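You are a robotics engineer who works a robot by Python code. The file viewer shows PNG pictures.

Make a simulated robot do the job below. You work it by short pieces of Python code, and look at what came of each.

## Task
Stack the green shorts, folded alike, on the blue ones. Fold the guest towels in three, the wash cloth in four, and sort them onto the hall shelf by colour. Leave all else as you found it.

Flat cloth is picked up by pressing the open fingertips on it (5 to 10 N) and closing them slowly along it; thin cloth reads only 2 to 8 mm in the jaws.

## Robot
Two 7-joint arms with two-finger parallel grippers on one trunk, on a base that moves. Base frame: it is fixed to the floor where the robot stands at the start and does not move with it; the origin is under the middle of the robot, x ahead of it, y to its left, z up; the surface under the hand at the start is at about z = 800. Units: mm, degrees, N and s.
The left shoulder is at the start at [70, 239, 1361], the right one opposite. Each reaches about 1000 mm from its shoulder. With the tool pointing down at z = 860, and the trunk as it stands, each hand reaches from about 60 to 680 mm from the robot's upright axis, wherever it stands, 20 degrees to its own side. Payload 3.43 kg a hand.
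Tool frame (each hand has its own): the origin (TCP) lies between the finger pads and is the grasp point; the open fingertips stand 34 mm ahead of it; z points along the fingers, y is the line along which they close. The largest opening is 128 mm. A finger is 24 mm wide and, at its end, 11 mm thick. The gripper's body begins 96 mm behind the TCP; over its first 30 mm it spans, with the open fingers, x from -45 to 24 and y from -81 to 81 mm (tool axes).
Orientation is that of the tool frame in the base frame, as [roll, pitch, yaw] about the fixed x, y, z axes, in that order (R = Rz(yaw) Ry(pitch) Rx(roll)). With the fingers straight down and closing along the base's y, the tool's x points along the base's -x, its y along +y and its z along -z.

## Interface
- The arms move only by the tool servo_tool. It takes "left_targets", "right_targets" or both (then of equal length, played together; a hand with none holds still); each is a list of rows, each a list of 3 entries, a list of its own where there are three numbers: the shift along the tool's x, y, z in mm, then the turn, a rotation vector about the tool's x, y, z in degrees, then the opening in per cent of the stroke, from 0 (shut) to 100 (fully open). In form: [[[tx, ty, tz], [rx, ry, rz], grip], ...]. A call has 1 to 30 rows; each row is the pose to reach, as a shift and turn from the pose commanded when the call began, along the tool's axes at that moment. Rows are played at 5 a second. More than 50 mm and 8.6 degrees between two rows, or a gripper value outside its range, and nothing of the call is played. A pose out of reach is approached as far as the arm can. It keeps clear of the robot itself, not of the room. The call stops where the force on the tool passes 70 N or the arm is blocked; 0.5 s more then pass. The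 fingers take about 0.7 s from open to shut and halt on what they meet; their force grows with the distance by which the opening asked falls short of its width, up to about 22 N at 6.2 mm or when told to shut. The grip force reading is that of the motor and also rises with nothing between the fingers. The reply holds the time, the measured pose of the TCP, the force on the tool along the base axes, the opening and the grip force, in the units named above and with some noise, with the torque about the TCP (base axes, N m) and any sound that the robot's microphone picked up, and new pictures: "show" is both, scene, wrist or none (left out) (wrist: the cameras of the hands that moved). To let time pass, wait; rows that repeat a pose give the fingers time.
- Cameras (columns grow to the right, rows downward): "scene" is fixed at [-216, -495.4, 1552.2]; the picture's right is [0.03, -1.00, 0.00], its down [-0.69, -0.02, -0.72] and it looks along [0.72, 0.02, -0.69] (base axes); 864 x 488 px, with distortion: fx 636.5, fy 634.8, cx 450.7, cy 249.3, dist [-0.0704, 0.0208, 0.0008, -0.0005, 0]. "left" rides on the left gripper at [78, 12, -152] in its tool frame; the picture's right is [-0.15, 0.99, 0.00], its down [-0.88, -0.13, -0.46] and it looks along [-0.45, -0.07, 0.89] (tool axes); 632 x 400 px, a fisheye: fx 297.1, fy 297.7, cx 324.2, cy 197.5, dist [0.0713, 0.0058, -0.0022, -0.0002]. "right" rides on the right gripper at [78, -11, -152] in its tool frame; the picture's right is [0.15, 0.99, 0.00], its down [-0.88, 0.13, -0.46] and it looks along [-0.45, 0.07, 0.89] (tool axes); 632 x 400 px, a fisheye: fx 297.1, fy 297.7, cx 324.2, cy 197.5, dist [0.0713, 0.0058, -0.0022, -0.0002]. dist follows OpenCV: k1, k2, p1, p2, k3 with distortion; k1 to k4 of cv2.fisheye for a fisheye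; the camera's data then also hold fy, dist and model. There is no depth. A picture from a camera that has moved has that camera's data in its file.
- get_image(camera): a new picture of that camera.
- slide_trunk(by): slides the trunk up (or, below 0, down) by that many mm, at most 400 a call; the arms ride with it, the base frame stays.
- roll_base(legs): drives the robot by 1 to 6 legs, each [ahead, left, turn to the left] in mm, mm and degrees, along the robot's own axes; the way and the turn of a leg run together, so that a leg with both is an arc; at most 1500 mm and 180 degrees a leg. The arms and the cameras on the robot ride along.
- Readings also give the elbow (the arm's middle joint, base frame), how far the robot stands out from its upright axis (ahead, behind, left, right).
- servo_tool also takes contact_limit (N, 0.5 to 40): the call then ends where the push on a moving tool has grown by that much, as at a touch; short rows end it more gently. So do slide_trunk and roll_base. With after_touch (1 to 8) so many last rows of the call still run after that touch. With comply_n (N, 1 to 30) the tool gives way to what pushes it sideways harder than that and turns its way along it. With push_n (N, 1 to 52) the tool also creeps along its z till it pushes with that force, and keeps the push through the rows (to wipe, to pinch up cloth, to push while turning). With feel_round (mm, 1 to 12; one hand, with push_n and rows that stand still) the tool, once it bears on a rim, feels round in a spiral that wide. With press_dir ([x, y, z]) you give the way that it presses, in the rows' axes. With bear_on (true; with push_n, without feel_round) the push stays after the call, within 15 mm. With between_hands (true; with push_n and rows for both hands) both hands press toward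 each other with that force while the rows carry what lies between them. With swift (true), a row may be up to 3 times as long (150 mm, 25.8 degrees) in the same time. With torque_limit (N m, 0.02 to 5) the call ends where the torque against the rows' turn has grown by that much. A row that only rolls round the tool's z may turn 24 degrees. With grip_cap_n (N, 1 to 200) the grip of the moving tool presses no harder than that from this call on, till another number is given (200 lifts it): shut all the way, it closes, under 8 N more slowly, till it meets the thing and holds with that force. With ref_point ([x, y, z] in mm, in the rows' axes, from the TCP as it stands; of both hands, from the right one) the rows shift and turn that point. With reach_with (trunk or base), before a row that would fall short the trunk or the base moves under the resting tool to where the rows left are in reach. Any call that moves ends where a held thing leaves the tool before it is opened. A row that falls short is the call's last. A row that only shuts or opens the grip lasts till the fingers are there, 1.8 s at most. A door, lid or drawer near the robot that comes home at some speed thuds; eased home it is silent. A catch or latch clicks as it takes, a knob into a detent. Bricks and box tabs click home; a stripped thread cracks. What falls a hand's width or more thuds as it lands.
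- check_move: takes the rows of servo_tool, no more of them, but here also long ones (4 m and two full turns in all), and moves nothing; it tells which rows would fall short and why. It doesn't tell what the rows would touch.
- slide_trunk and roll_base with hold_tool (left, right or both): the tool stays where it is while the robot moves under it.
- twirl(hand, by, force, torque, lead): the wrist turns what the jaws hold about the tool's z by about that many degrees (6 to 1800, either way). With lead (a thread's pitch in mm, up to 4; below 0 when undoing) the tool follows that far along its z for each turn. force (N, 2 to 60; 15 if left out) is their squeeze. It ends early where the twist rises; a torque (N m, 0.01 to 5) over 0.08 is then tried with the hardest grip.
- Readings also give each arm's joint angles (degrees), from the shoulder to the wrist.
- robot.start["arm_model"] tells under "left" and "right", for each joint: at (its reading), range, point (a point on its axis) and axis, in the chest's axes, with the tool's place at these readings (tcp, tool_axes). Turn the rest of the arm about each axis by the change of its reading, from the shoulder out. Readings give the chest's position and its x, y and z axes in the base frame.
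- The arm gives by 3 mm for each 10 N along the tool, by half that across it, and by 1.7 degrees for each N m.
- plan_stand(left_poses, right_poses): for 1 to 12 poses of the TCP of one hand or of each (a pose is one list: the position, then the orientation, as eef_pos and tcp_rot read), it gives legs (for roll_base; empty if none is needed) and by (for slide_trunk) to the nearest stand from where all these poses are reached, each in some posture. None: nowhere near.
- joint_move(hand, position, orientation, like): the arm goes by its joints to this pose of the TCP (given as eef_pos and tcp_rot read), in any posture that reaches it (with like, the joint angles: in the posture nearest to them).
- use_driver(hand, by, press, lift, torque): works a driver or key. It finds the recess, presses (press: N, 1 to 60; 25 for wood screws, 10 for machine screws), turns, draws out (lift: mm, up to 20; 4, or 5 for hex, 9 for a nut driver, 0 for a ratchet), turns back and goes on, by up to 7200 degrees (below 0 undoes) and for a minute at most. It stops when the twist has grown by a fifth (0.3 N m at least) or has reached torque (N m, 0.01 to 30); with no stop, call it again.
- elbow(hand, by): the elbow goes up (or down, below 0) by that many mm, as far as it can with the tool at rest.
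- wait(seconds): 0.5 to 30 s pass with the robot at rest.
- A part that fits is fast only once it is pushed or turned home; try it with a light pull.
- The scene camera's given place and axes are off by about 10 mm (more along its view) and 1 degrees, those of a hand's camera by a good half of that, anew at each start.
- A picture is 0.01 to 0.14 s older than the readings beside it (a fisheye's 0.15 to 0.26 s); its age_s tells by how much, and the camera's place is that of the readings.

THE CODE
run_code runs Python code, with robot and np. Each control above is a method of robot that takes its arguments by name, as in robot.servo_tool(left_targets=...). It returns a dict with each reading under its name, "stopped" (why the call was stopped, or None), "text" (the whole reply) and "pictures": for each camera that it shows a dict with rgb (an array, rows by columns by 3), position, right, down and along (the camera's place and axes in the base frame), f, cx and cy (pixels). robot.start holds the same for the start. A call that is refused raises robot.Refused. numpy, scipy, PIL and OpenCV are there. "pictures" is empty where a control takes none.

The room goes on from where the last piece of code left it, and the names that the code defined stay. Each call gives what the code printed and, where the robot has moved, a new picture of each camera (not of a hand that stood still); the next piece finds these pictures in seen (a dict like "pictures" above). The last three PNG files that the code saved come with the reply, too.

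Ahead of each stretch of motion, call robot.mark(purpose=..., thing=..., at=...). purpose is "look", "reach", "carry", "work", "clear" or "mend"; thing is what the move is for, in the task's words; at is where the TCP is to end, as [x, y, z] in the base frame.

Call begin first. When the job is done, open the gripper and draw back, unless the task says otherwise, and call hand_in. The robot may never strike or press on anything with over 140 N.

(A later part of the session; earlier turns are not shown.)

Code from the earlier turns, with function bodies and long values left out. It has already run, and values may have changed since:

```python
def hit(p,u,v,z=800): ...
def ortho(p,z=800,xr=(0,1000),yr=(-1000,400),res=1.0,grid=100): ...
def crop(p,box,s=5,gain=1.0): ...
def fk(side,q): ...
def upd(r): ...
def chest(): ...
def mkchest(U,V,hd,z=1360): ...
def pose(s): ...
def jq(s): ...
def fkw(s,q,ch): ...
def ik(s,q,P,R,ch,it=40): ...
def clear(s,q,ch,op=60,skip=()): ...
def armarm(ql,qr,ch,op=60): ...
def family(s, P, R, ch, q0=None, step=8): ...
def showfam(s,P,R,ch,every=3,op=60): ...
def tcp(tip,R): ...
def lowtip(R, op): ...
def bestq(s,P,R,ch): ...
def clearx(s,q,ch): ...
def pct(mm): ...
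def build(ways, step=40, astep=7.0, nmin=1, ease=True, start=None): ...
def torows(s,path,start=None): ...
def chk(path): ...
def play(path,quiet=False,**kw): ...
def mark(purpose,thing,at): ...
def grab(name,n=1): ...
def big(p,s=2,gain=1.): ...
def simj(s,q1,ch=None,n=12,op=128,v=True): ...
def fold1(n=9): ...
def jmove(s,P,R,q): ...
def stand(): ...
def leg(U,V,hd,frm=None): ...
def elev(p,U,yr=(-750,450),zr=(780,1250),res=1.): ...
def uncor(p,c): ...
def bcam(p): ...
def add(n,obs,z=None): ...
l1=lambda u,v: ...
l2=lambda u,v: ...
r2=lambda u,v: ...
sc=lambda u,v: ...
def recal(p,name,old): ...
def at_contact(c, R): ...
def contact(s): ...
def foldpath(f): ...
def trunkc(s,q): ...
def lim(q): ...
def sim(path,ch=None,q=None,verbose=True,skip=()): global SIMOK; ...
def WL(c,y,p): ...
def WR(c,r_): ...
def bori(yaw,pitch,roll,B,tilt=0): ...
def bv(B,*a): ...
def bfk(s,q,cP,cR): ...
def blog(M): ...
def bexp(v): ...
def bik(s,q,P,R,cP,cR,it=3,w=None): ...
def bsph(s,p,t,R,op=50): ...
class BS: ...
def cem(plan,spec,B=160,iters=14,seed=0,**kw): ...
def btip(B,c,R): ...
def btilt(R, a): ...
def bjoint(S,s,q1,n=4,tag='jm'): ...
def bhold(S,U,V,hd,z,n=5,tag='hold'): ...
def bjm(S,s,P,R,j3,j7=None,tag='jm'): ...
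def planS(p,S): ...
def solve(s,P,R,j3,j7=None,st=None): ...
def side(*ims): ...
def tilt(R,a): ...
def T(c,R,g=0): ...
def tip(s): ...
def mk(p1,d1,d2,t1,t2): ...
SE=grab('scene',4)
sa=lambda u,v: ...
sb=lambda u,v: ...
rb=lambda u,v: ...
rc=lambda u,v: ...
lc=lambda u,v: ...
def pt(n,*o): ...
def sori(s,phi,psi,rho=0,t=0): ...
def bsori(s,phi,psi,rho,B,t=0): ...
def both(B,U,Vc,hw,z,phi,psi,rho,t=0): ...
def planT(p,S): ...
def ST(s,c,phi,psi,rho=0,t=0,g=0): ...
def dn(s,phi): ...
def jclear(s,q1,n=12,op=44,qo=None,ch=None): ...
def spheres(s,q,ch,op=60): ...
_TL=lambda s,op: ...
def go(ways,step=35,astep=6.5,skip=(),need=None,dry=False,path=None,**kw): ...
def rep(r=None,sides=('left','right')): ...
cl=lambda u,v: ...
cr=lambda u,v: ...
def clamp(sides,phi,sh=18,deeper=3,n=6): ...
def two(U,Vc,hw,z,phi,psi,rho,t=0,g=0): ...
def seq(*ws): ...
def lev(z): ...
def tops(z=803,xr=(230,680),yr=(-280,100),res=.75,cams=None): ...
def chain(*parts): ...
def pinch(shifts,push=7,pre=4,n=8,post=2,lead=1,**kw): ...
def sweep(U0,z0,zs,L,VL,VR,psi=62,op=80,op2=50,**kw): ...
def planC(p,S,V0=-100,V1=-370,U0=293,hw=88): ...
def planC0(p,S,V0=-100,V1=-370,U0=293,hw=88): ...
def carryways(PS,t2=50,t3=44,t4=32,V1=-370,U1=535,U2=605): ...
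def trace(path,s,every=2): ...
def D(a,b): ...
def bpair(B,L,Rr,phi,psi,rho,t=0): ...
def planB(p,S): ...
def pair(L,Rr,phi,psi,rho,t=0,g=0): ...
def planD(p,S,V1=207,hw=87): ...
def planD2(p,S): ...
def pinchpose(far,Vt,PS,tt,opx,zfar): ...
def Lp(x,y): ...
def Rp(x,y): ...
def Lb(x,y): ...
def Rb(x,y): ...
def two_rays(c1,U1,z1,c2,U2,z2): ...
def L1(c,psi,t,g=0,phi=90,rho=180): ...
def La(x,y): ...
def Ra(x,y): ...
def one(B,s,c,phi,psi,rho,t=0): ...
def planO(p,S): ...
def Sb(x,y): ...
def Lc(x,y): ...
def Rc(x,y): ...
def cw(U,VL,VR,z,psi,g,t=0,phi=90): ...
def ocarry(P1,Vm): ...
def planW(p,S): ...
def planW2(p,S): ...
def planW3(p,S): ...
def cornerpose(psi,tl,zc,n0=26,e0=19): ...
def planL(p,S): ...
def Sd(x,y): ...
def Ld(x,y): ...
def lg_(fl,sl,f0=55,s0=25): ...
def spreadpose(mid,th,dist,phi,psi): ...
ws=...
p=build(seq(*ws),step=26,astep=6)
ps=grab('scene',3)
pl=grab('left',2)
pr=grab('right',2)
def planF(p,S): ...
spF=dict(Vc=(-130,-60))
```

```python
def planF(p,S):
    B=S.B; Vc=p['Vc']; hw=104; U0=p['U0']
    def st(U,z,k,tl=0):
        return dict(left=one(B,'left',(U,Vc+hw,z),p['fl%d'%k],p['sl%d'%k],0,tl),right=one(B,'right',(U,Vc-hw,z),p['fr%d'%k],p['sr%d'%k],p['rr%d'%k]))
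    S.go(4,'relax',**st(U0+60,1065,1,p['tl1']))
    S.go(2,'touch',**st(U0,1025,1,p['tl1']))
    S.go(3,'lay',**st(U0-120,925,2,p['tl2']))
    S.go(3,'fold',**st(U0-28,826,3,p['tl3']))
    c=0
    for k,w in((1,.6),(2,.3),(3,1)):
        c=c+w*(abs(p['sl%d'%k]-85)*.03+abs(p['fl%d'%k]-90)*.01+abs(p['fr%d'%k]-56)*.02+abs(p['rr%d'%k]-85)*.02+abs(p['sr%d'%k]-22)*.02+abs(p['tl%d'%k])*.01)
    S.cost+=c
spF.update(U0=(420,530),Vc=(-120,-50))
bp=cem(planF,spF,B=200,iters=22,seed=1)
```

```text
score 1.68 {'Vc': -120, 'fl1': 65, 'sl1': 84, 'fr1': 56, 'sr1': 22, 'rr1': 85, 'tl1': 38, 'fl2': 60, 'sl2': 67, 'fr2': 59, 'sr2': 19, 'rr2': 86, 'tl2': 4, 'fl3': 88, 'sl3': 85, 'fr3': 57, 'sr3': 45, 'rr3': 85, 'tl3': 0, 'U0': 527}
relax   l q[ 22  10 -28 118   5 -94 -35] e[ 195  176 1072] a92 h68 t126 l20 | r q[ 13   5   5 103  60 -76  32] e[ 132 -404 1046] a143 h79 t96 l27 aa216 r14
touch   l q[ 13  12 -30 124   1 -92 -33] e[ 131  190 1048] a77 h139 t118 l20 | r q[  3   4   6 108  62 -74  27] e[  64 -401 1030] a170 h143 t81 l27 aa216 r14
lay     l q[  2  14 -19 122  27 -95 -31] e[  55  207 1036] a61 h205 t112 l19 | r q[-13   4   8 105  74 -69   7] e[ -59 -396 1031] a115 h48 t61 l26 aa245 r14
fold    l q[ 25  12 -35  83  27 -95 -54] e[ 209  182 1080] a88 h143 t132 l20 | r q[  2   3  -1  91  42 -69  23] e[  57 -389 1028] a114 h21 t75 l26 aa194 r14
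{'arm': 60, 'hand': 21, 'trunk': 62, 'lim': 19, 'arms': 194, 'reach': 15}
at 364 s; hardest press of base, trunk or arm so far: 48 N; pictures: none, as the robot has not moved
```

```python
def wst(U,z,Vc,hw,L,Rr,dz=0):
    return {'left':ST('left',[U,Vc+hw,z+dz],L[0],L[1],0,L[2]),'right':ST('right',[U,Vc-hw,z-dz],Rr[0],Rr[1],Rr[2])}
Vc=-115
w1=wst(560,1085,-120,96,(66,58,20),(64,26,42),-4); w2=wst(582,1068,Vc,101,(66,82,36),(56,22,84),-4)
p=build(seq(w1,w2),step=26,astep=7); sim(p)
if SIMOK['clear']>=25 and SIMOK['lim']>=13:
    mark('work','wash cloth',w2['left'][0])
    r=go(None,path=p)
    r=robot.wait(seconds=1.0); upd(r)
    ps=grab('scene',1); pl=grab('left',1); pr=grab('right',1)
    side(elev(ps,582,(-320,60),(780,1160),.5),crop(pr,(180,0,480,300),2)).save('a.png'); rep(None)
```

```text
sim left 15 rows err 0 clear (64, 'casing', 'elbow', 1) trunk 130 lim 21 q [ 22.  11. -26. 118.   9. -94. -37.] elb [ 190.  178. 1072.]
 sim right 15 rows err 0 clear (61, 'shelf', 'body', 2) trunk 90 lim 26 q [ 13.   3.   6. 105.  58. -78.  31.] elb [ 131. -393. 1044.]
 arms (162, 'finger', 'finger', 4)
 sim left 15 rows err 0 clear (64, 'casing', 'elbow', 1) trunk 130 lim 21 q [ 22.  11. -26. 118.   9. -94. -37.] elb [ 190.  178. 1072.]
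 sim right 15 rows err 0 clear (61, 'shelf', 'body', 2) trunk 90 lim 26 q [ 13.   3.   6. 105.  58. -78.  31.] elb [ 131. -393. 1044.]
 arms (162, 'finger', 'finger', 4)
left tcp [ 560.4   -8.8 1093.2] tip [ 581.9  -13.1 1067.2] F [ 0.6 -0.9  0.2] op 2.0 gf 21.9 q [ 22.  12. -26. 119.   9. -94. -37.] elb [ 185.  182. 1076.] (85, 'casing', 'elbow')
right tcp [ 566.  -247.  1082.7] tip [ 583.7 -221.1 1069.7] F [-0.3  0.1 -0.3] op 2.5 gf 22.1 q [ 13.   2.   6. 105.  57. -78.  31.] elb [ 130. -390. 1043.] (86, 'shelf', 'body')
left tcp [ 560.3   -8.7 1093. ] tip [ 581.6  -13.1 1066.9] F [-0.1 -0.9 -0.5] op 2.0 gf 21.8 q [ 22.  12. -26. 119.   9. -94. -37.] elb [ 185.  182. 1076.] (85, 'casing', 'elbow')
right tcp [ 566.  -247.  1082.7] tip [ 583.6 -221.1 1069.7] F [-0.4  0.5 -0.2] op 2.5 gf 21.4 q [ 13.   2.   6. 105.  57. -78.  31.] elb [ 130. -390. 1043.] (86, 'shelf', 'body')
at 368 s; hardest press of base, trunk or arm so far: 48 N; pictures: scene, right, left, a.png
```

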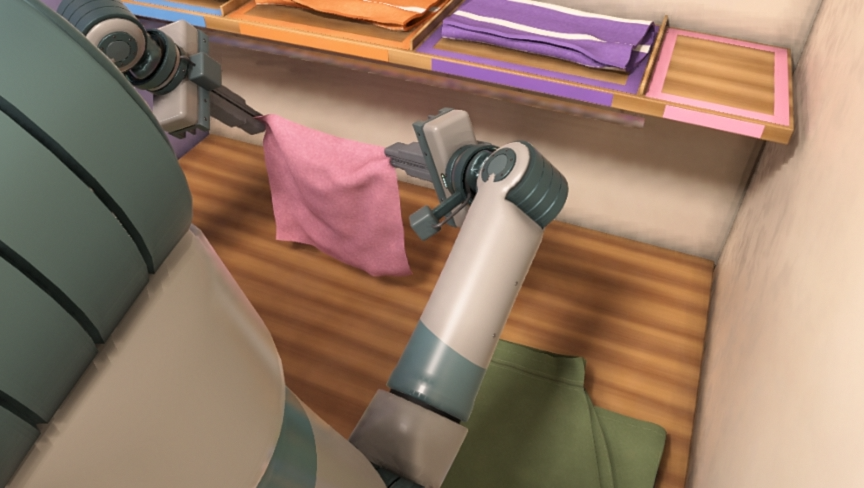

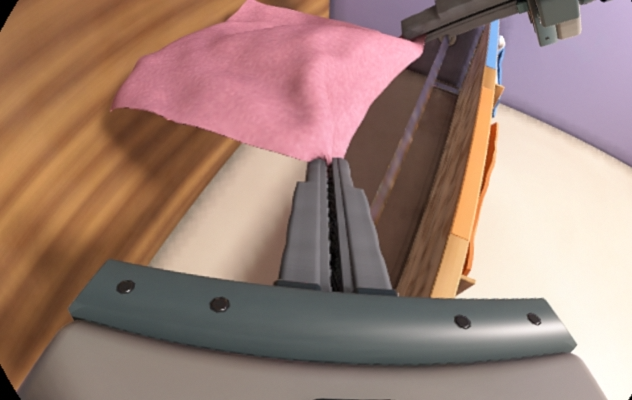

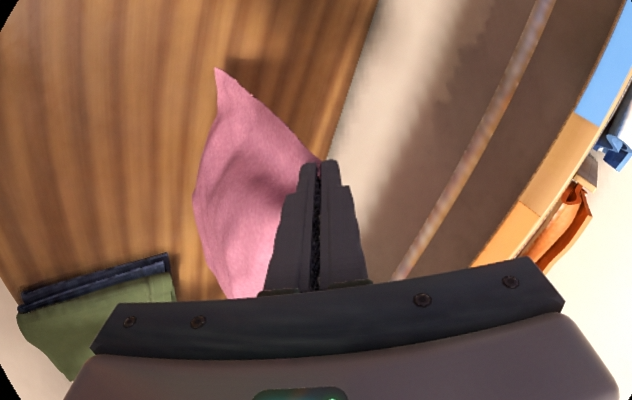

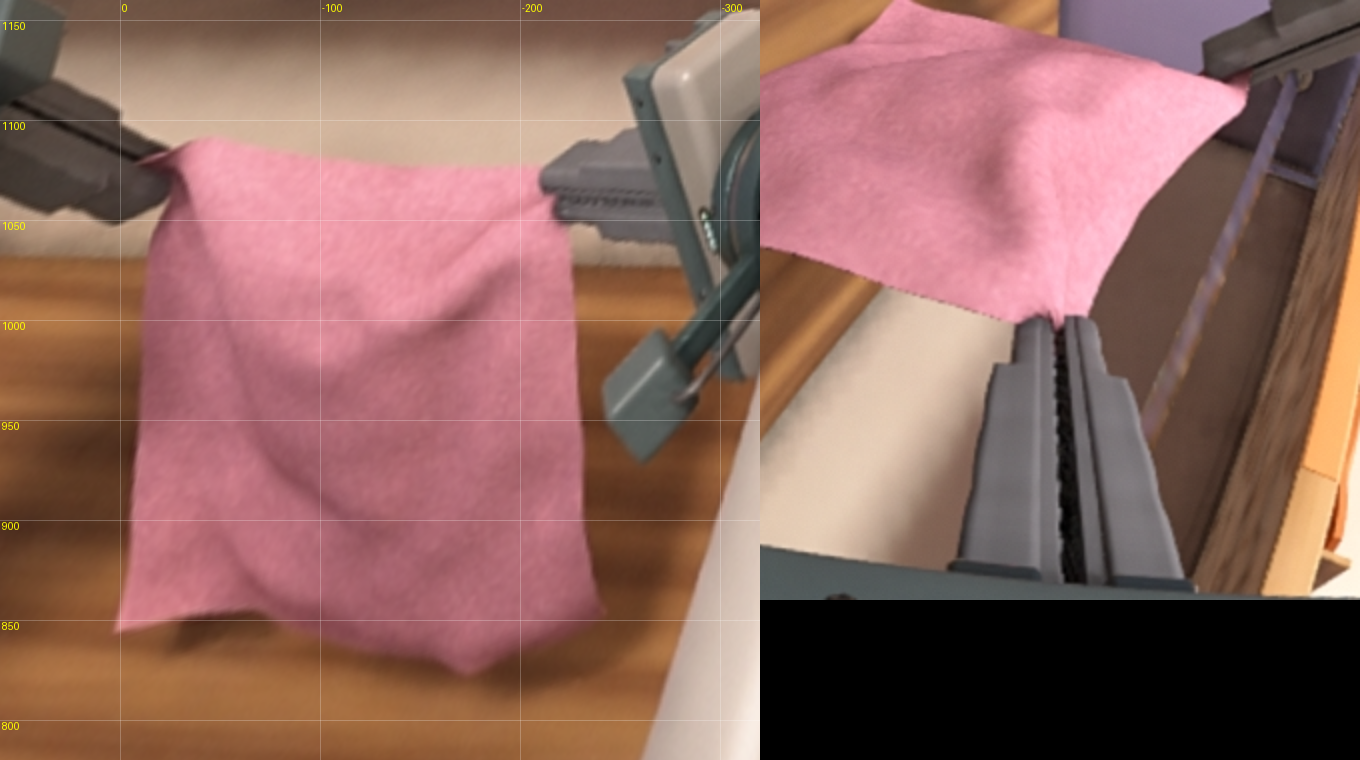

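```python
hw=104.5; Vc=-115
ws=[wst(540,1032,Vc,hw,(66,82,32),(56,22,85)),wst(487,1005,Vc,hw,(65,78,24),(57,22,85)),wst(437,960,Vc,hw,(66,74,14),(58,22,85)),wst(402,912,Vc,hw,(68,72,6),(58,25,85))]
p=build(seq(*ws),step=24,astep=6); sim(p)
if SIMOK['clear']>=20 and SIMOK['lim']>=13:
    mark('work','wash cloth',ws[-1]['left'][0])
    r=go(None,path=p)
    ps=grab('scene',2); pl=grab('left',2); pr=grab('right',2)
    tops(802,(330,620),(-290,60),.7)
```

```text
sim left 12 rows err 0 clear (59, 'casing', 'elbow', 11) trunk 117 lim 16 q [  4.  15. -21. 119.  26. -98. -38.] elb [  63.  209. 1040.]
 sim right 12 rows err 0 clear (51, 'stack', 'body', 11) trunk 42 lim 24 q [-13.   1.   8. 108.  64. -70.  10.] elb [ -63. -380. 1030.]
 arms (180, 'finger', 'finger', 0)
 sim left 12 rows err 0 clear (59, 'casing', 'elbow', 11) trunk 117 lim 16 q [  4.  15. -21. 119.  26. -98. -38.] elb [  63.  209. 1040.]
 sim right 12 rows err 0 clear (51, 'stack', 'body', 11) trunk 42 lim 24 q [-13.   1.   8. 108.  64. -70.  10.] elb [ -63. -380. 1030.]
 arms (180, 'finger', 'finger', 0)
left tcp [394.7   0.5 942.8] tip [402.1  -9.1 911. ] F [-0.7  0.2  0. ] op 2.0 gf 21.6 q [  4.  15. -21. 120.  26. -97. -37.] elb [  62.  210. 1043.] (56, 'casing', 'elbow')
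right tcp [ 385.9 -244.3  927.2] tip [ 402.2 -218.2  912.7] F [0.1 0.1 0.1] op 2.5 gf 21.8 q [-13.   1.   8. 108.  63. -71.  11.] elb [ -63. -380. 1028.] (56, 'stack', 'body')
at 371 s; hardest press of base, trunk or arm so far: 48 N; pictures: scene, right, left, a.png
```

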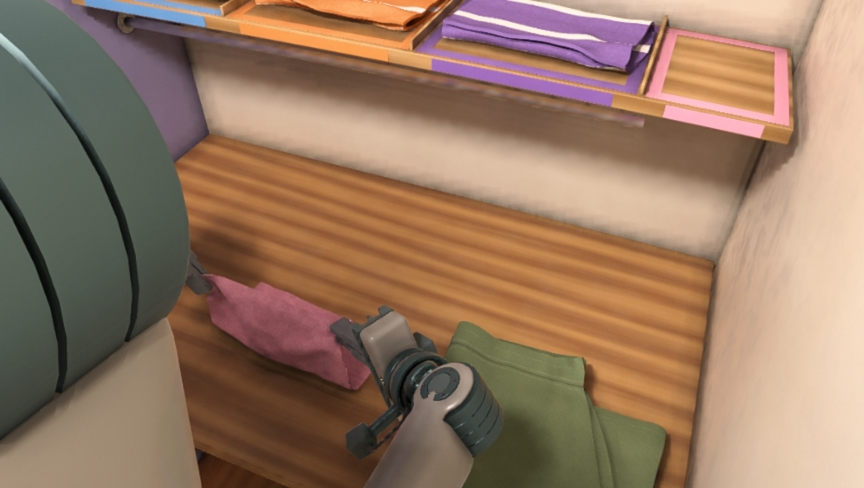

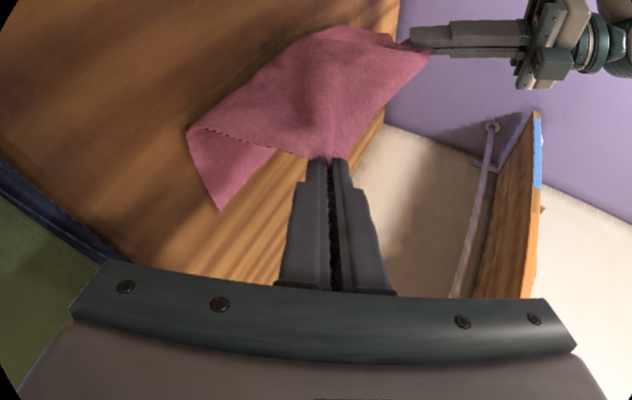

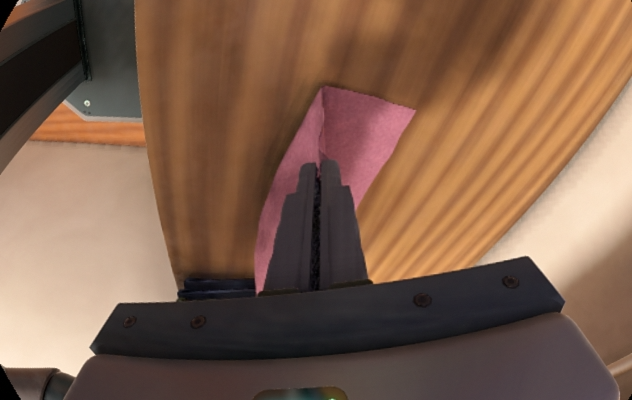

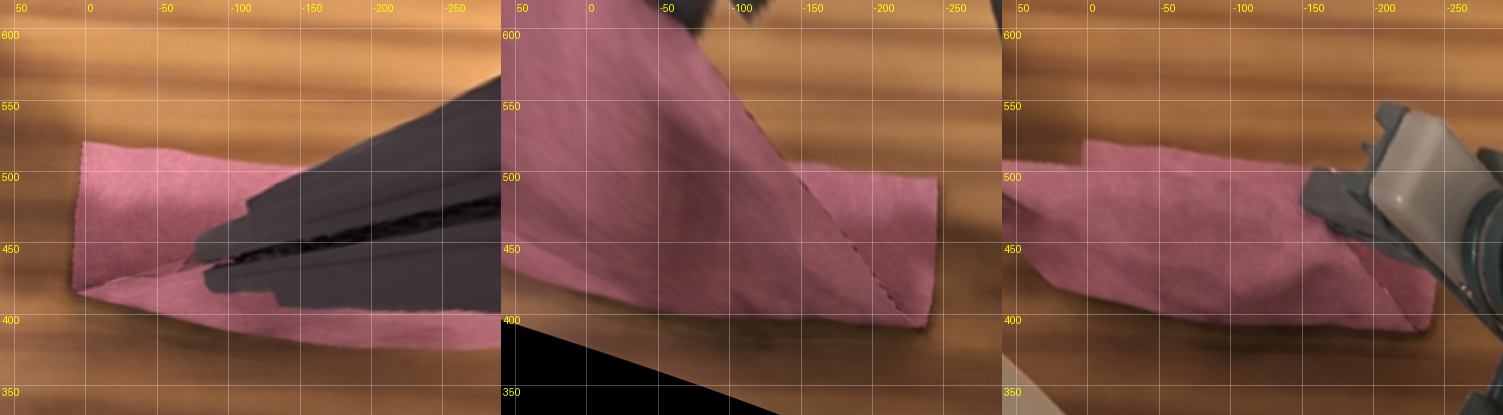

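```python
def w2(Lc,Rc,L,Rr,g=0):
    return {'left':ST('left',Lc,L[0],L[1],0,L[2],g),'right':ST('right',Rc,Rr[0],Rr[1],Rr[2],0,g)}
ws=[w2((400,-6,893),(378,-214,900),(72,73,5),(60,28,85)),w2((435,-6,885),(415,-215,893),(78,77,3),(60,32,85)),w2((472,-7,858),(456,-217,868),(86,81,0),(61,37,85)),w2((494,-8,816),(482,-218,825),(92,84,-3),(62,42,85))]
p=build(seq(*ws),step=18,astep=6); sim(p)
if SIMOK['clear']>=12 and SIMOK['lim']>=12 and SIMOK['trunk']>=25:
    mark('work','wash cloth',ws[-1]['left'][0])
    r=go(None,path=p)
    ps=grab('scene',2); pl=grab('left',2); pr=grab('right',2)
    tops(805,(330,620),(-290,60),.7)
```

```text
sim left 10 rows err 0 clear (50, 'casing', 'elbow', 1) trunk 120 lim 15 q [ 26.  11. -34.  79.  30. -95. -61.] elb [ 210.  178. 1085.]
 sim right 10 rows err 0 clear (9, 'stack', 'body', 9) trunk 40 lim 24 q [  2.   2.   1.  89.  47. -72.  15.] elb [  50. -387. 1029.]
 arms (180, 'finger', 'finger', 0)
at 371 s; hardest press of base, trunk or arm so far: 48 N; pictures: none, as the robot has not moved
```

```python
ws[-2]=w2((472,-7,858),(456,-217,868),(86,81,0),(59,39,85)); ws[-1]=w2((494,-8,816),(482,-218,824),(92,84,-3),(58,46,85))
p=build(seq(*ws),step=18,astep=6); sim(p)
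if SIMOK['clear']>=15 and SIMOK['lim']>=12 and SIMOK['trunk']>=25:
    mark('work','wash cloth',ws[-1]['left'][0])
    r=go(None,path=p)
    ps=grab('scene',2); pl=grab('left',2); pr=grab('right',2)
    tops(805,(330,620),(-290,60),.7)
```

```text
sim left 10 rows err 0 clear (50, 'casing', 'elbow', 1) trunk 120 lim 15 q [ 26.  11. -34.  79.  30. -95. -61.] elb [ 210.  178. 1085.]
 sim right 10 rows err 0 clear (18, 'stack', 'body', 9) trunk 40 lim 23 q [  1.   0.   1.  92.  39. -72.  21.] elb [  45. -373. 1028.]
 arms (180, 'finger', 'finger', 0)
 sim left 10 rows err 0 clear (50, 'casing', 'elbow', 1) trunk 120 lim 15 q [ 26.  11. -34.  79.  30. -95. -61.] elb [ 210.  178. 1085.]
 sim right 10 rows err 0 clear (18, 'stack', 'body', 9) trunk 40 lim 23 q [  1.   0.   1.  92.  39. -72.  21.] elb [  45. -373. 1028.]
 arms (180, 'finger', 'finger', 0)
left tcp [497.9  -5.9 851.3] tip [496.   -9.5 817.5] F [ 0.7 -0.7  0.1] op 2.0 gf 22.1 q [ 26.  12. -34.  80.  30. -95. -61.] elb [ 209.  177. 1083.] (89, 'shelf', 'wrist')
right tcp [ 469.2 -238.1  849.5] tip [ 481.8 -218.1  825.1] F [-0.2  0.6 -0.3] op 2.3 gf 22.5 q [  1.   0.   0.  94.  39. -72.  22.] elb [  40. -374. 1022.] (21, 'stack', 'body')
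at 375 s; hardest press of base, trunk or arm so far: 48 N; pictures: scene, right, left, a.png
```

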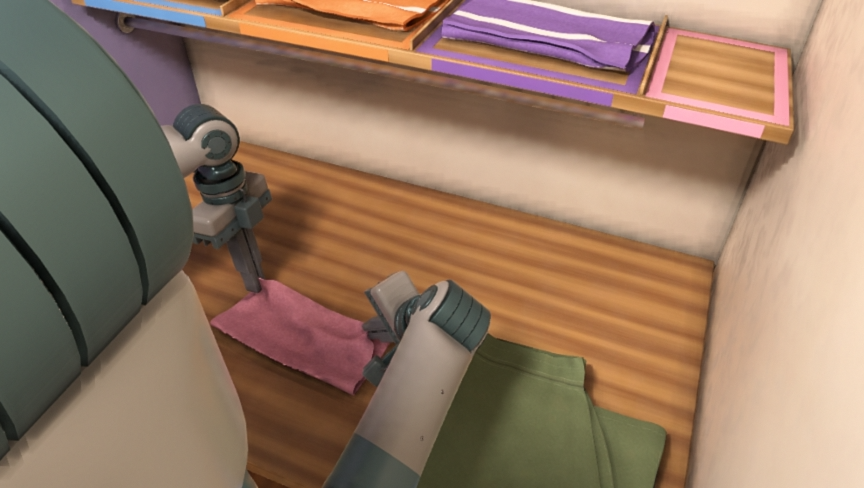

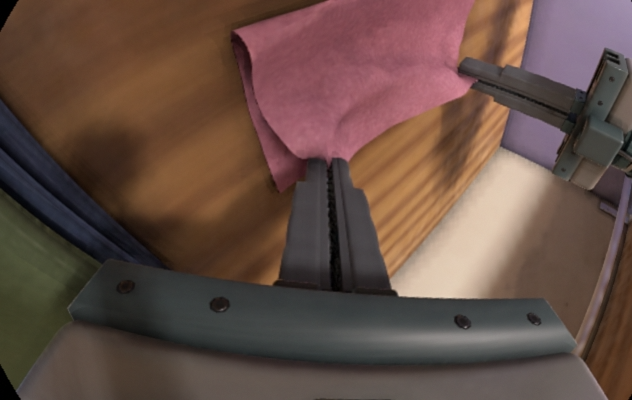

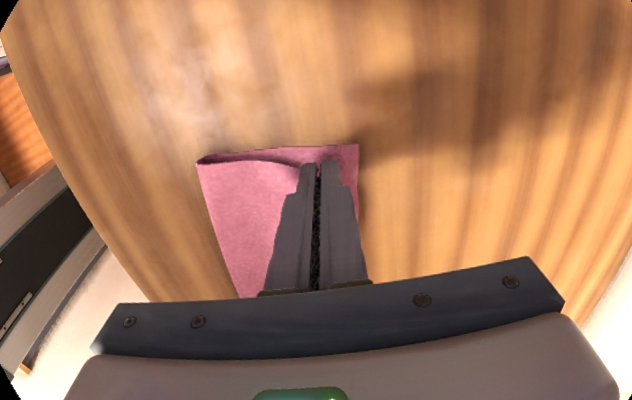

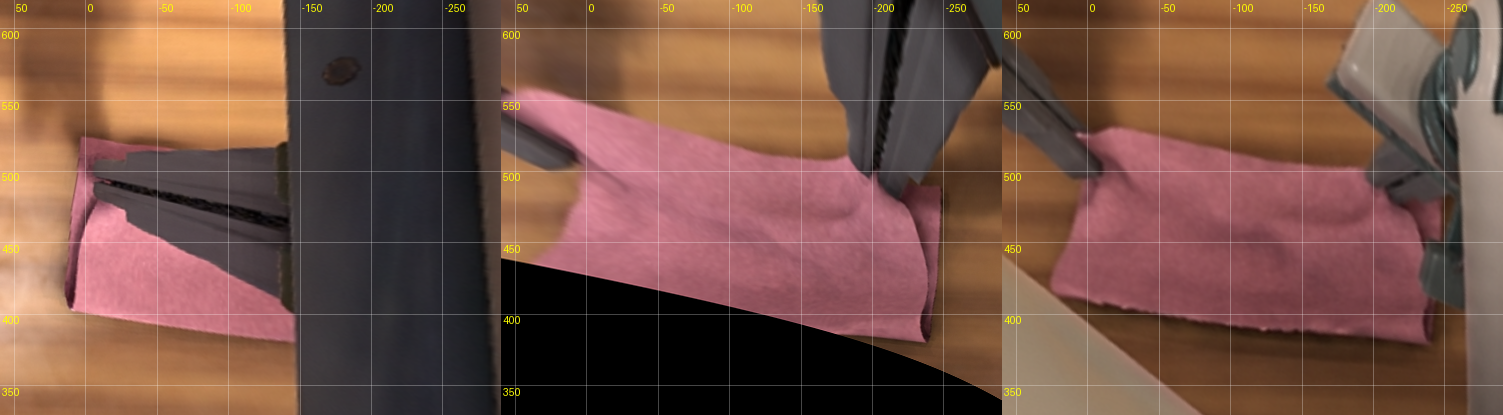

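```python
a=w2((506,-6,815),(484,-224,826),(92,84,-4),(58,47,85),pct(22))
b=w2((528,-3,824),(486,-246,848),(92,84,-4),(58,50,80),pct(26))
c=w2((525,20,880),(478,-240,895),(85,75,0),(45,56,60),pct(36))
p=chain((seq(a),dict(step=4,ease=False)),(seq(b,c),dict(step=16,astep=6))); sim(p)
if SIMOK['clear']>=10 and SIMOK['lim']>=12 and SIMOK['trunk']>=25:
    mark('clear','wash cloth',c['left'][0])
    r=go(None,path=p)
    ps=grab('scene',3); pl=grab('left',3); pr=grab('right',3)
    tops(804,(330,580),(-290,60),.7)
```

```text
sim left 10 rows err 0 clear (53, 'shelf', 'wrist', 6) trunk 135 lim 19 q [ 25.  15. -25.  87.  37. -96. -59.] elb [ 207.  211. 1089.]
 sim right 10 rows err 0 clear (20, 'stack', 'body', 0) trunk 59 lim 24 q [  2.   4.  -7. 110.  24. -83.  26.] elb [  49. -394. 1028.]
 arms (182, 'finger', 'finger', 0)
 sim left 10 rows err 0 clear (53, 'shelf', 'wrist', 6) trunk 135 lim 19 q [ 25.  15. -25.  87.  37. -96. -59.] elb [ 207.  211. 1089.]
 sim right 10 rows err 0 clear (20, 'stack', 'body', 0) trunk 59 lim 24 q [  2.   4.  -7. 110.  24. -83.  26.] elb [  49. -394. 1028.]
 arms (182, 'finger', 'finger', 0)
left tcp [522.2  28.5 913.5] tip [523.   19.9 880.6] F [-0.2 -0.9 -0.4] op 35.8 gf 0.0 q [ 25.  16. -24.  88.  37. -97. -59.] elb [ 201.  209. 1091.] (58, 'casing', 'elbow')
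right tcp [ 465.4 -255.4  922.5] tip [ 478.9 -241.9  894.4] F [ 0.  -0.7 -0.1] op 36.5 gf 0.1 q [  1.   4.  -7. 110.  24. -83.  26.] elb [  48. -396. 1029.] (72, 'stack', 'finger')
at 377 s; hardest press of base, trunk or arm so far: 48 N; pictures: scene, right, left, a.png
```

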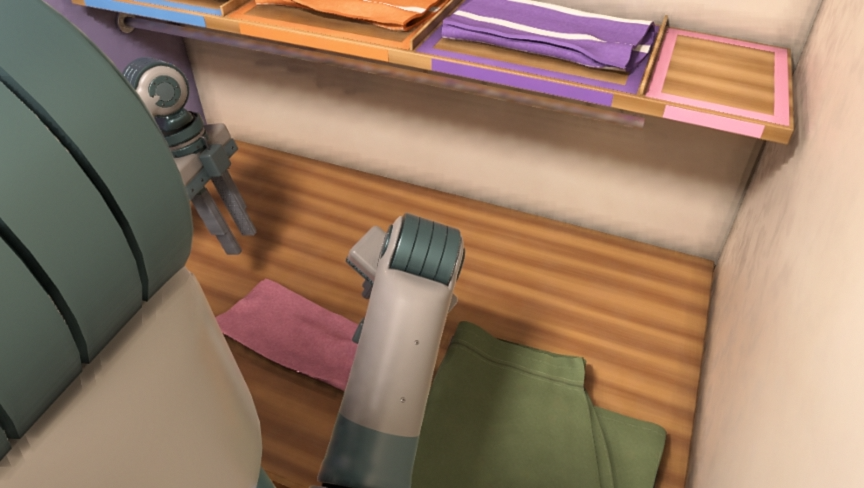

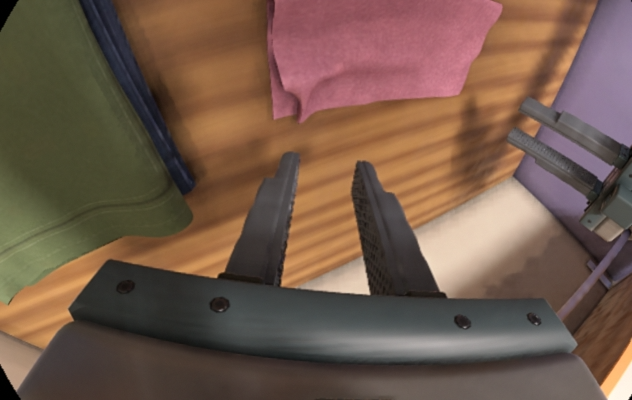

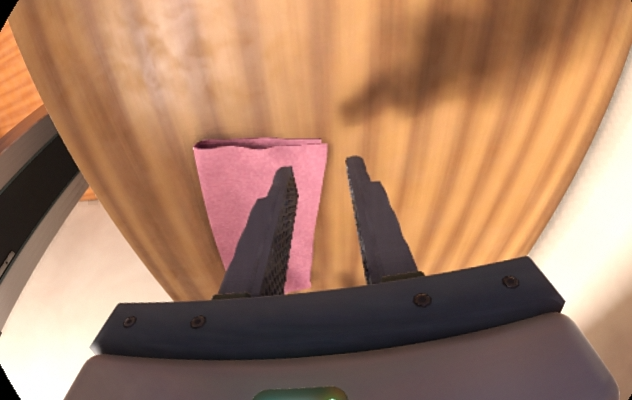

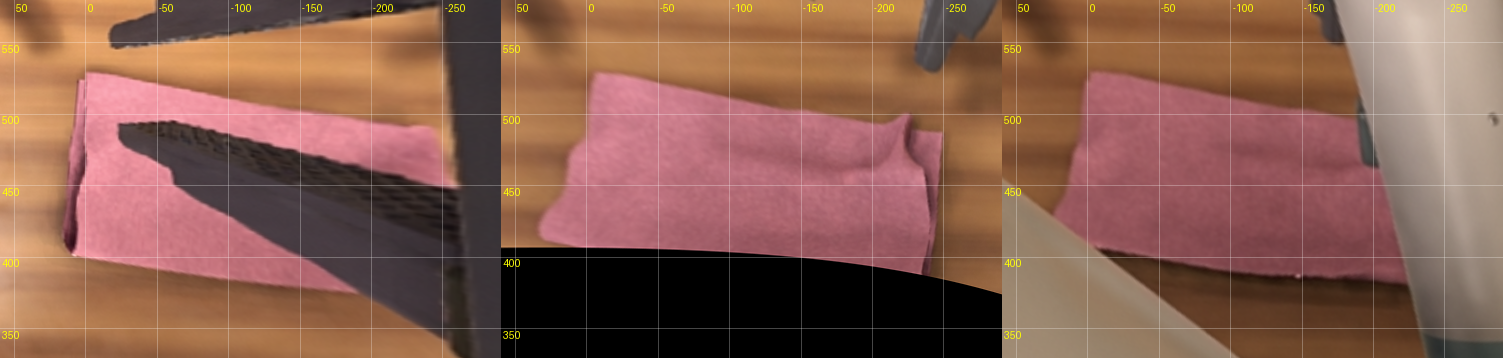

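```python
side(crop(pr,(255,0,395,140),6,1.15),crop(pl,(180,125,340,305),4,1.1)).save('a.png')
ortho(SE if False else ps,803,(350,560),(-280,50),.3,25).save('b.png')
cs=[hit(pl,322,139,801),hit(pl,200,140,803),hit(pr,274,119,801)]
print([c.round() for c in cs])
```

```text
[array([526.,   3., 801.]), array([411.,  16., 803.]), array([ 490., -247.,  801.])]
at 377 s; hardest press of base, trunk or arm so far: 48 N; pictures: a.png, b.png
```

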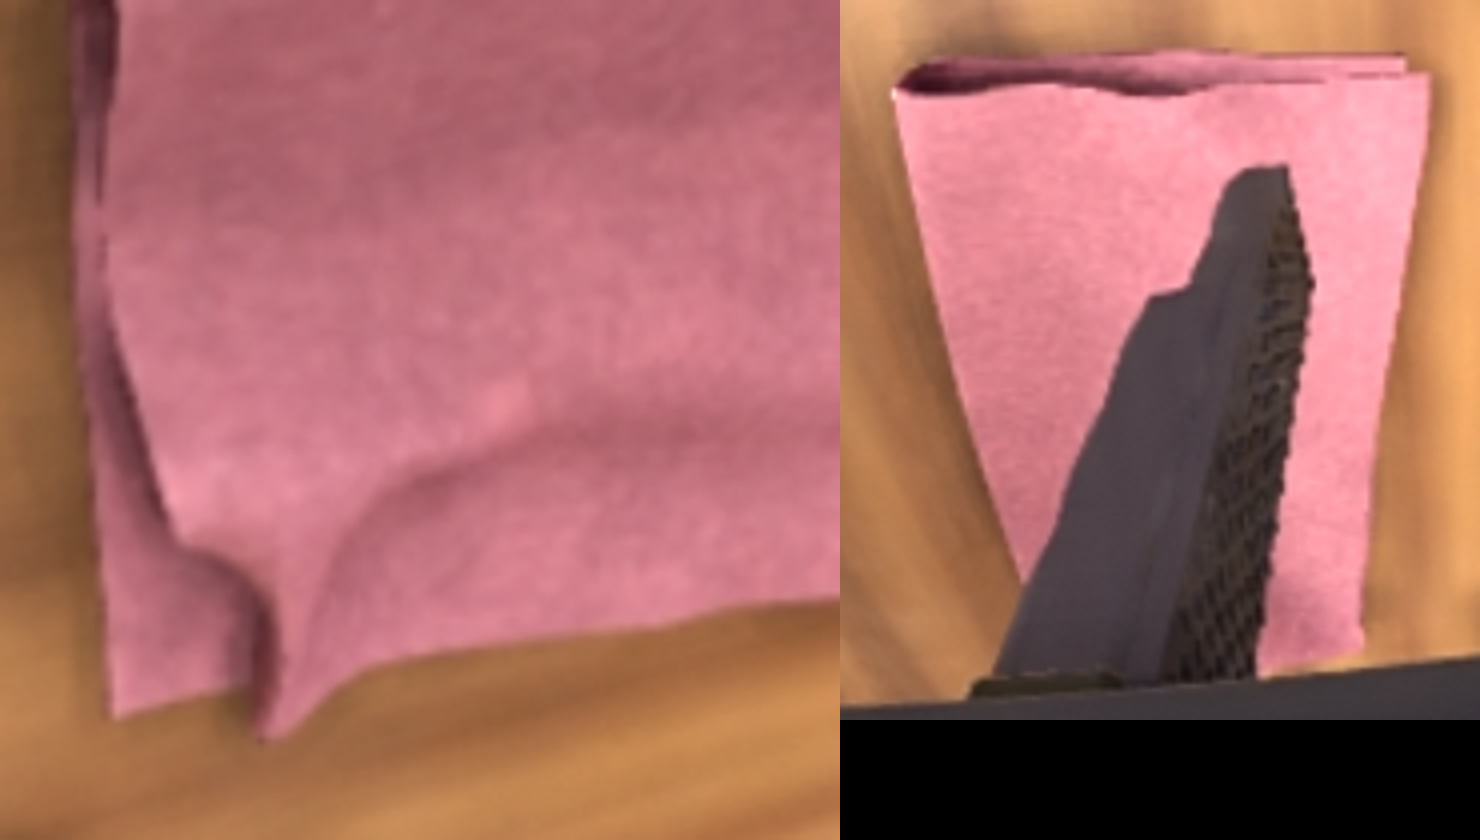

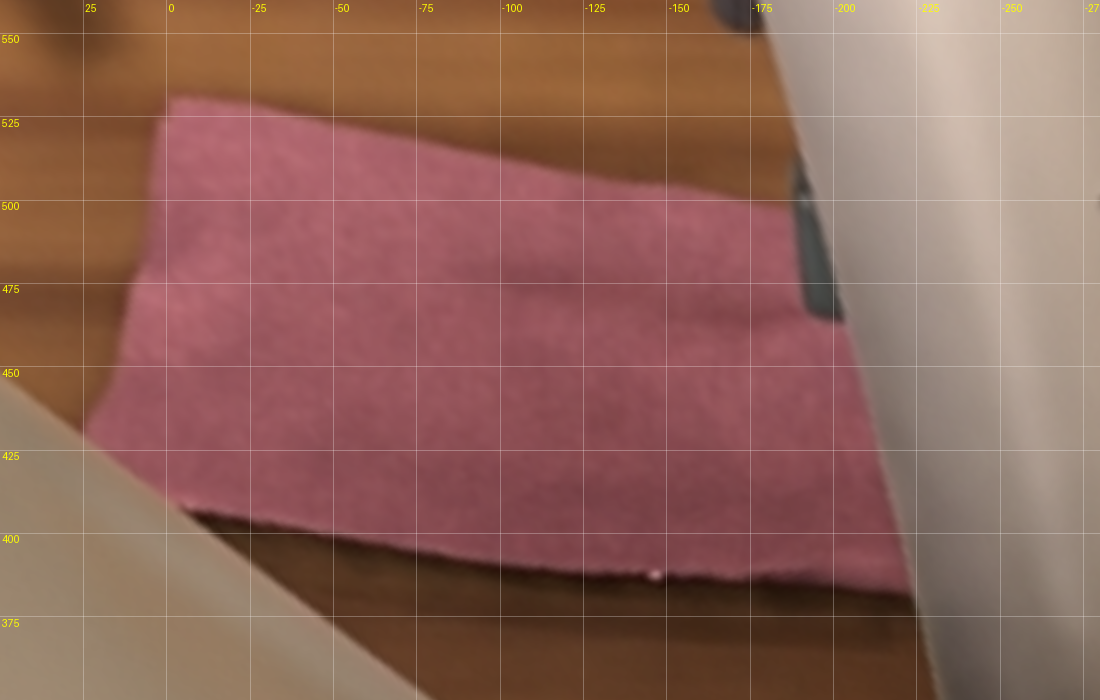

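```python
ortho(ps,1187,(610,880),(-720,-480),.3,25).save('a.png')
def planP(p,S,V1=-598):
    B=S.B; al=p['al']
    S.go(3,'hover',right=one(B,'right',(449,-117,850),-7,90-al,0),left=one(B,'left',(p['UL'],p['VL'],p['zL']),p['fL'],p['sL'],0))
    S.go(2,'pinch',right=one(B,'right',(449,-117,808),-7,90-al,0))
    S.go(3,'lift',right=one(B,'right',(p['U1'],p['Va'],965),p['y1'],90-al,0,p['t1']))
    S.base(p['UB'],p['VB'],p['hB'],1452)
    S.go(4,'mid',right=one(B,'right',(p['Um'],p['Vm'],1130),90,90+al,180,p['tm']))
    S.go(3,'high',right=one(B,'right',(p['U2'],p['V2'],1305),90,90+al,180,p['t2']))
    S.go(4,'over',right=one(B,'right',(805,V1,1310),90,90+al,180,p['t3']))
    S.go(3,'laid',right=one(B,'right',(700,V1,1205),90,90+al,180,p['t4']))
    S.go(2,'open',right=one(B,'right',(670,V1,1218),90,90+al,180,p['t4']+3))
    S.go(2,'back',right=one(B,'right',(625,V1+20,1262),90,90+al,180,p['t4']+16))
    S.cost+=abs(p['t4']-40)*.02+abs(p['hB'])*.005+abs(p['VB']+128)*.002+abs(p['UB']+69)*.002+abs(al-12)*.02
spP=dict(al=(5,25),UL=(400,560),VL=(40,160),zL=(900,1050),fL=(40,85),sL=(15,75),U1=(430,560),Va=(-260,-117),y1=(-80,-7),t1=(0,25),UB=(-170,-66),VB=(-230,-60),hB=(-30,0),Um=(500,600),Vm=(-560,-300),tm=(20,60),U2=(560,600),V2=(-598,-450),t2=(35,70),t3=(35,65),t4=(25,55))
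BS.NEED.update(arm=55,lim=15,trunk=35)
bp=cem(planP,spP,B=220,iters=24,seed=1)
```

```text
score 2.44 {'al': 6, 'UL': 560, 'VL': 41, 'zL': 930, 'fL': 40, 'sL': 75, 'U1': 530, 'Va': -235, 'y1': -22, 't1': 23, 'UB': -90, 'VB': -127, 'hB': 0, 'Um': 577, 'Vm': -445, 'tm': 49, 'U2': 569, 'V2': -590, 't2': 69, 't3': 63, 't4': 40}
hover   l q[  23    9  -15   96   21 -102  -21] e[ 201  172 1074] a88 h56 t126 l13 | r q[  14  -10  -29   90   -5 -102   36] e[ 133 -278 1053] a156 h172 t37 l13 aa54 r14
pinch   l q[  23    9  -15   96   21 -102  -21] e[ 201  172 1074] a88 h56 t126 l13 | r q[ 13  -9 -29  84  -5 -95  36] e[ 128 -281 1051] a156 h130 t35 l13 aa68 r14
lift    l q[  23    9  -15   96   21 -102  -21] e[ 201  172 1074] a88 h56 t126 l13 | r q[ 12  -2 -21 112  -9 -98  41] e[ 126 -340 1042] a144 h128 t67 l17 aa149 r14
base    l q[  23    9  -15   96   21 -102  -21] e[ 179  173 1073] a95 h75 t126 l13 | r q[ 12  -2 -21 112  -9 -98  41] e[ 105 -339 1042] a155 h149 t67 l17 aa149 r15
mid     l q[  23    9  -15   96   21 -102  -21] e[ 179  173 1073] a95 h75 t126 l13 | r q[ 20  -8  16 125  -5 -93  72] e[ 162 -312 1065] a149 h83 t70 l14 aa320 r14
high    l q[  23    9  -15   96   21 -102  -21] e[ 179  173 1073] a95 h75 t126 l13 | r q[ 31   6  34 130  19 -97  68] e[ 228 -426 1105] a84 h44 t136 l14 aa404 r14
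over    l q[  23    9  -15   96   21 -102  -21] e[ 179  173 1073] a95 h75 t126 l13 | r q[ 52   8  23  84   6 -75  68] e[ 339 -434 1221] a76 h36 t147 l30 aa382 r14
laid    l q[  23    9  -15   96   21 -102  -21] e[ 179  173 1073] a95 h75 t126 l13 | r q[ 46  10  21  92   1 -99  68] e[ 309 -446 1184] a76 h36 t169 l16 aa395 r14
open    l q[  23    9  -15   96   21 -102  -21] e[ 179  173 1073] a95 h75 t126 l13 | r q[  43    9   23  100    3 -102   68] e[ 294 -444 1166] a76 h36 t163 l13 aa397 r14
back    l q[  23    9  -15   96   21 -102  -21] e[ 179  173 1073] a95 h75 t126 l13 | r q[  37    6   27  118    8 -100   67] e[ 264 -420 1132] a96 h56 t145 l14 aa383 r14
{'arm': 64, 'hand': 37, 'trunk': 36, 'lim': 13, 'arms': 55, 'reach': 15}
at 377 s; hardest press of base, trunk or arm so far: 48 N; pictures: a.png
```

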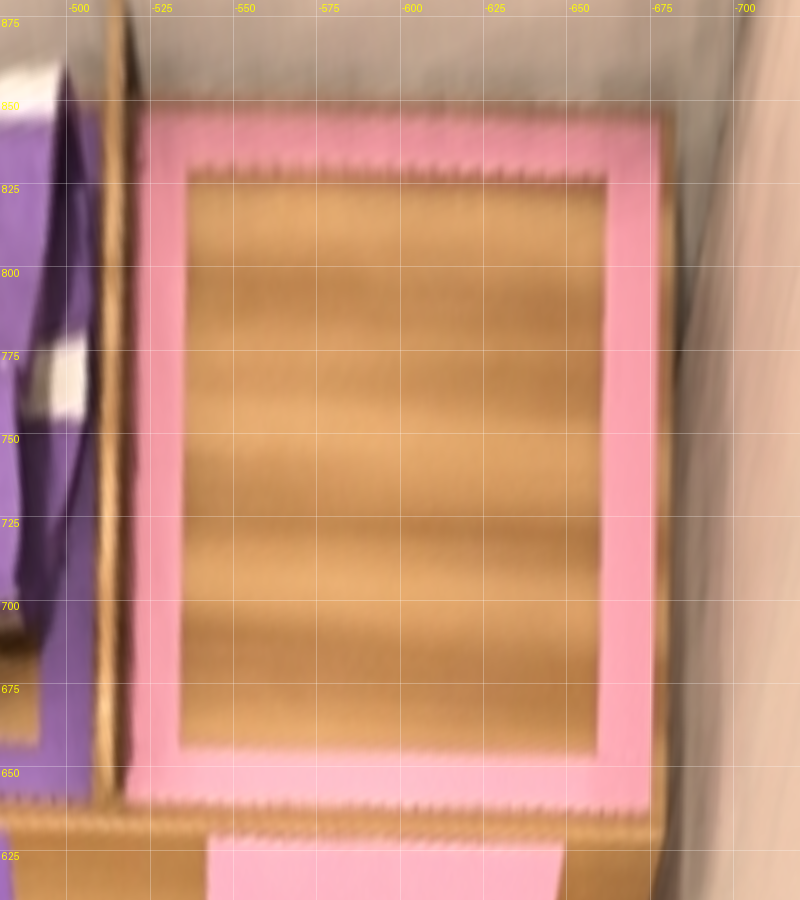

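```python
op=46; cen=np.array([449,-117,0.])
def midpose(al,z,g): 
    R=sori('right',-7,90-al,0); return (at_contact(cen+[0,0,z]+np.array([-.993,.12,0])*(12*np.cos(np.radians(al))*.5),R),R,g)
for al in(8,12,16):
    wl=[ST('left',[510,65,930],70,60,0,0,pct(46))]
    p=chain(({'left':wl,'right':[midpose(al,838,pct(op))]},dict(step=25,astep=7.5)),); print(al); q_=sim(p)
```

```text
8
 sim left 7 rows err 0 clear (23, 'casing', 'elbow', 6) trunk 148 lim 18 q [ 16.  19.  -9.  99.  47. -94. -53.] elb [ 143.  245. 1071.]
 sim right 7 rows err 0 clear (77, 'stack', 'finger', 0) trunk 36 lim 13 q [ 14. -10. -29.  88.  -7. -98.  36.] elb [ 128. -280. 1053.]
 arms (101, 'finger', 'body', 6)
12
 sim left 7 rows err 0 clear (23, 'casing', 'elbow', 6) trunk 148 lim 18 q [ 16.  19.  -9.  99.  47. -94. -53.] elb [ 143.  245. 1071.]
 sim right 7 rows err 0 clear (77, 'stack', 'finger', 0) trunk 23 lim 13 q [ 11. -10. -29.  90. -10. -95.  36.] elb [ 111. -280. 1048.]
 arms (103, 'finger', 'body', 6)
16
 sim left 7 rows err 0 clear (23, 'casing', 'elbow', 6) trunk 148 lim 18 q [ 16.  19.  -9.  99.  47. -94. -53.] elb [ 143.  245. 1071.]
 sim right 7 rows err 0 clear (77, 'stack', 'finger', 0) trunk 10 lim 13 q [  9. -10. -30.  92. -14. -92.  36.] elb [  94. -279. 1044.]
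 arms (105, 'finger', 'body', 6)
at 377 s; hardest press of base, trunk or arm so far: 48 N; pictures: none, as the robot has not moved
```

```python
al=9; best=None
for c_,f_,s_ in(((545,45,935),50,60),((560,60,920),45,62),((560,70,900),50,70),((580,70,900),55,65),((560,90,900),40,70)):
    p=build({'left':[ST('left',c_,f_,s_,0,0,pct(46))],'right':[midpose(al,838,pct(op))]},step=25,astep=7.5); sim(p,verbose=False); print(c_,f_,s_,SIMOK)
    sc=min(SIMOK['clear'],SIMOK['arms']*.7)
    if SIMOK['lim']>=13 and (best is None or sc>best[0]): best=(sc,p)
if best and best[0]>=40:
    mark('reach','wash cloth',midpose(al,803,0)[0])
    r=go(None,path=best[1],need=dict(lim=12))
    pr=grab('right',3); pl=grab('left',3)
    tops(804,(350,560),(-280,50),.5,cams=(pl,pr))
```

```text
(545, 45, 935) 50 60 {'err': np.float64(0.2665562877726278), 'clear': 57, 'trunk': 33, 'lim': 13, 'arms': 78}
(560, 60, 920) 45 62 {'err': np.float64(0.27096235419393094), 'clear': 58, 'trunk': 33, 'lim': 13, 'arms': 83}
(560, 70, 900) 50 70 {'err': np.float64(0.49812212864551175), 'clear': 59, 'trunk': 33, 'lim': 13, 'arms': 86}
(580, 70, 900) 55 65 {'err': np.float64(0.4962149908852926), 'clear': 56, 'trunk': 33, 'lim': 13, 'arms': 104}
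(560, 90, 900) 40 70 {'err': np.float64(0.44563165186664305), 'clear': 58, 'trunk': 33, 'lim': 13, 'arms': 94}
 sim left 7 rows err 0 clear (59, 'casing', 'elbow', 1) trunk 138 lim 19 q [ 21.  14. -12.  92.  30. -93. -35.] elb [ 178.  203. 1073.]
 sim right 7 rows err 0 clear (77, 'stack', 'finger', 0) trunk 33 lim 13 q [ 13. -10. -29.  89.  -8. -98.  36.] elb [ 124. -280. 1052.]
 arms (86, 'body', 'body', 6)
left tcp [553.6  78.6 930.4] tip [561.1  69.6 898.5] F [ 0.5 -0.  -0.2] op 45.5 gf 0.2 q [ 20.  14. -12.  92.  30. -92. -35.] elb [ 173.  204. 1074.] (60, 'casing', 'elbow')
right tcp [ 448.8 -117.3  872.2] tip [ 454.  -118.   838.6] F [ 0.8 -0.1  0.3] op 45.9 gf 0.0 q [ 16.  -5. -36.  89.  -2. -98.  43.] elb [ 141. -314. 1051.] (148, 'stack', 'elbow')
at 380 s; hardest press of base, trunk or arm so far: 48 N; pictures: scene, right, left, a.png
```

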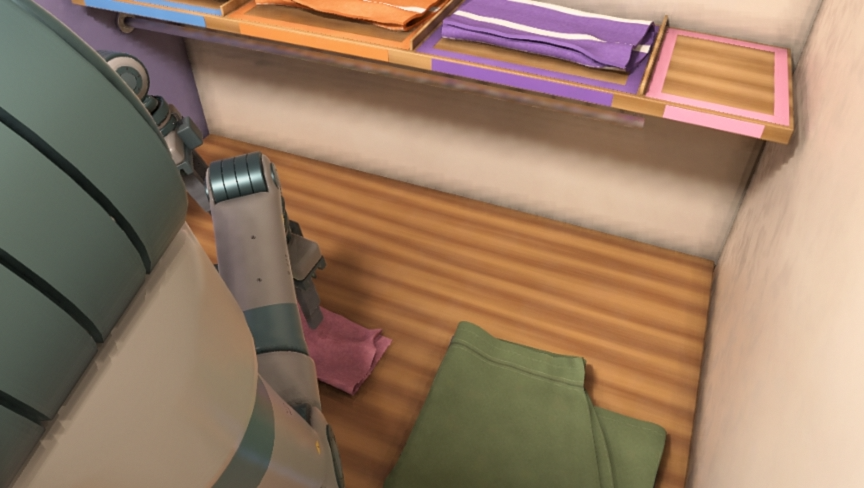

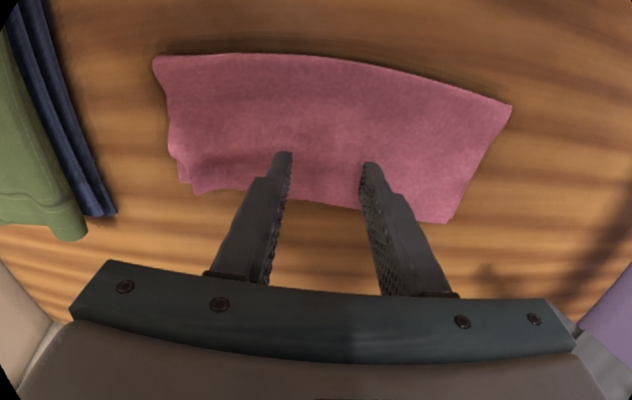

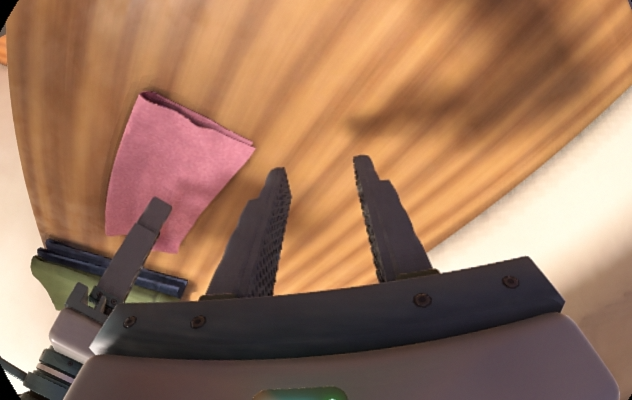

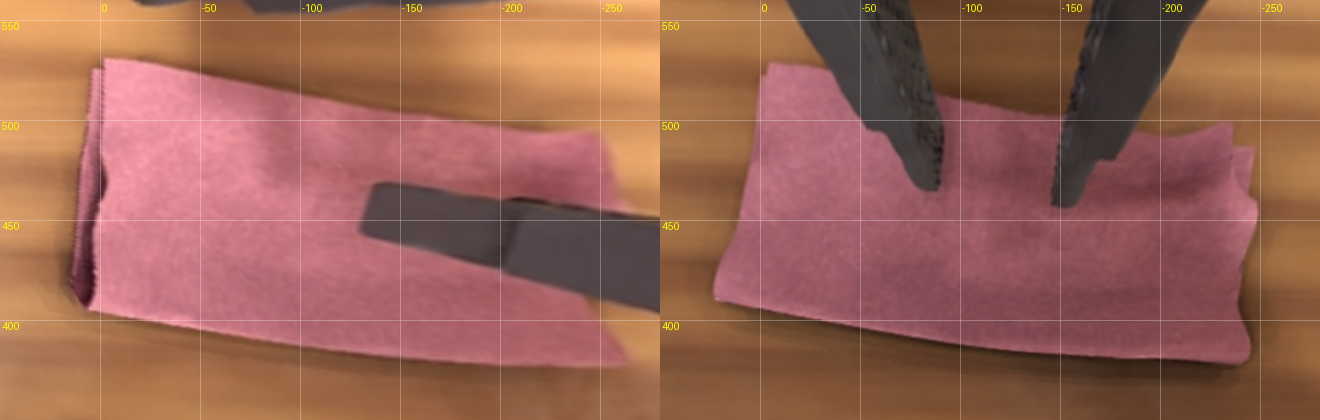

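```python
cen=np.array([446.5,-117.5,0.]); w=midpose(al,807,pct(op))
mark('reach','wash cloth',w[0])
r=go({'right':[w]},step=11,skip=('table',),need=dict(lim=12))
mark('work','wash cloth',w[0])
r=pinch({'right':[0,0,0]},push=8,n=8,pre=4,post=3)
pr=grab('right',3); pl=grab('left',3)
side(crop(pr,(130,30,530,260),2,1.2),crop(pl,(80,70,290,280),3,1.1)).save('a.png')
```

```text
sim right 4 rows err 0 clear (147, 'stack', 'elbow', 0) trunk 57 lim 18 q [ 15.  -5. -36.  85.  -1. -93.  43.] elb [ 138. -312. 1052.]
 arms (88, 'body', 'body', 0)
right tcp [ 446.8 -117.5  843.7] tip [ 452.  -118.3  810.1] F [-0.3 -0.2  1. ] op 45.9 gf 0.1 q [ 15.  -5. -36.  86.  -2. -94.  43.] elb [ 136. -312. 1049.] (131, 'table', 'body')
right tcp [ 448.2 -116.8  836.3] tip [ 453.6 -117.3  802.7] F [0.3 0.2 8.4] op 5.5 gf 4.2 q [ 15.  -5. -36.  84.  -2. -92.  43.] elb [ 137. -311. 1051.] (124, 'table', 'body')
at 390 s; hardest press of base, trunk or arm so far: 48 N; pictures: scene, right, a.png
```

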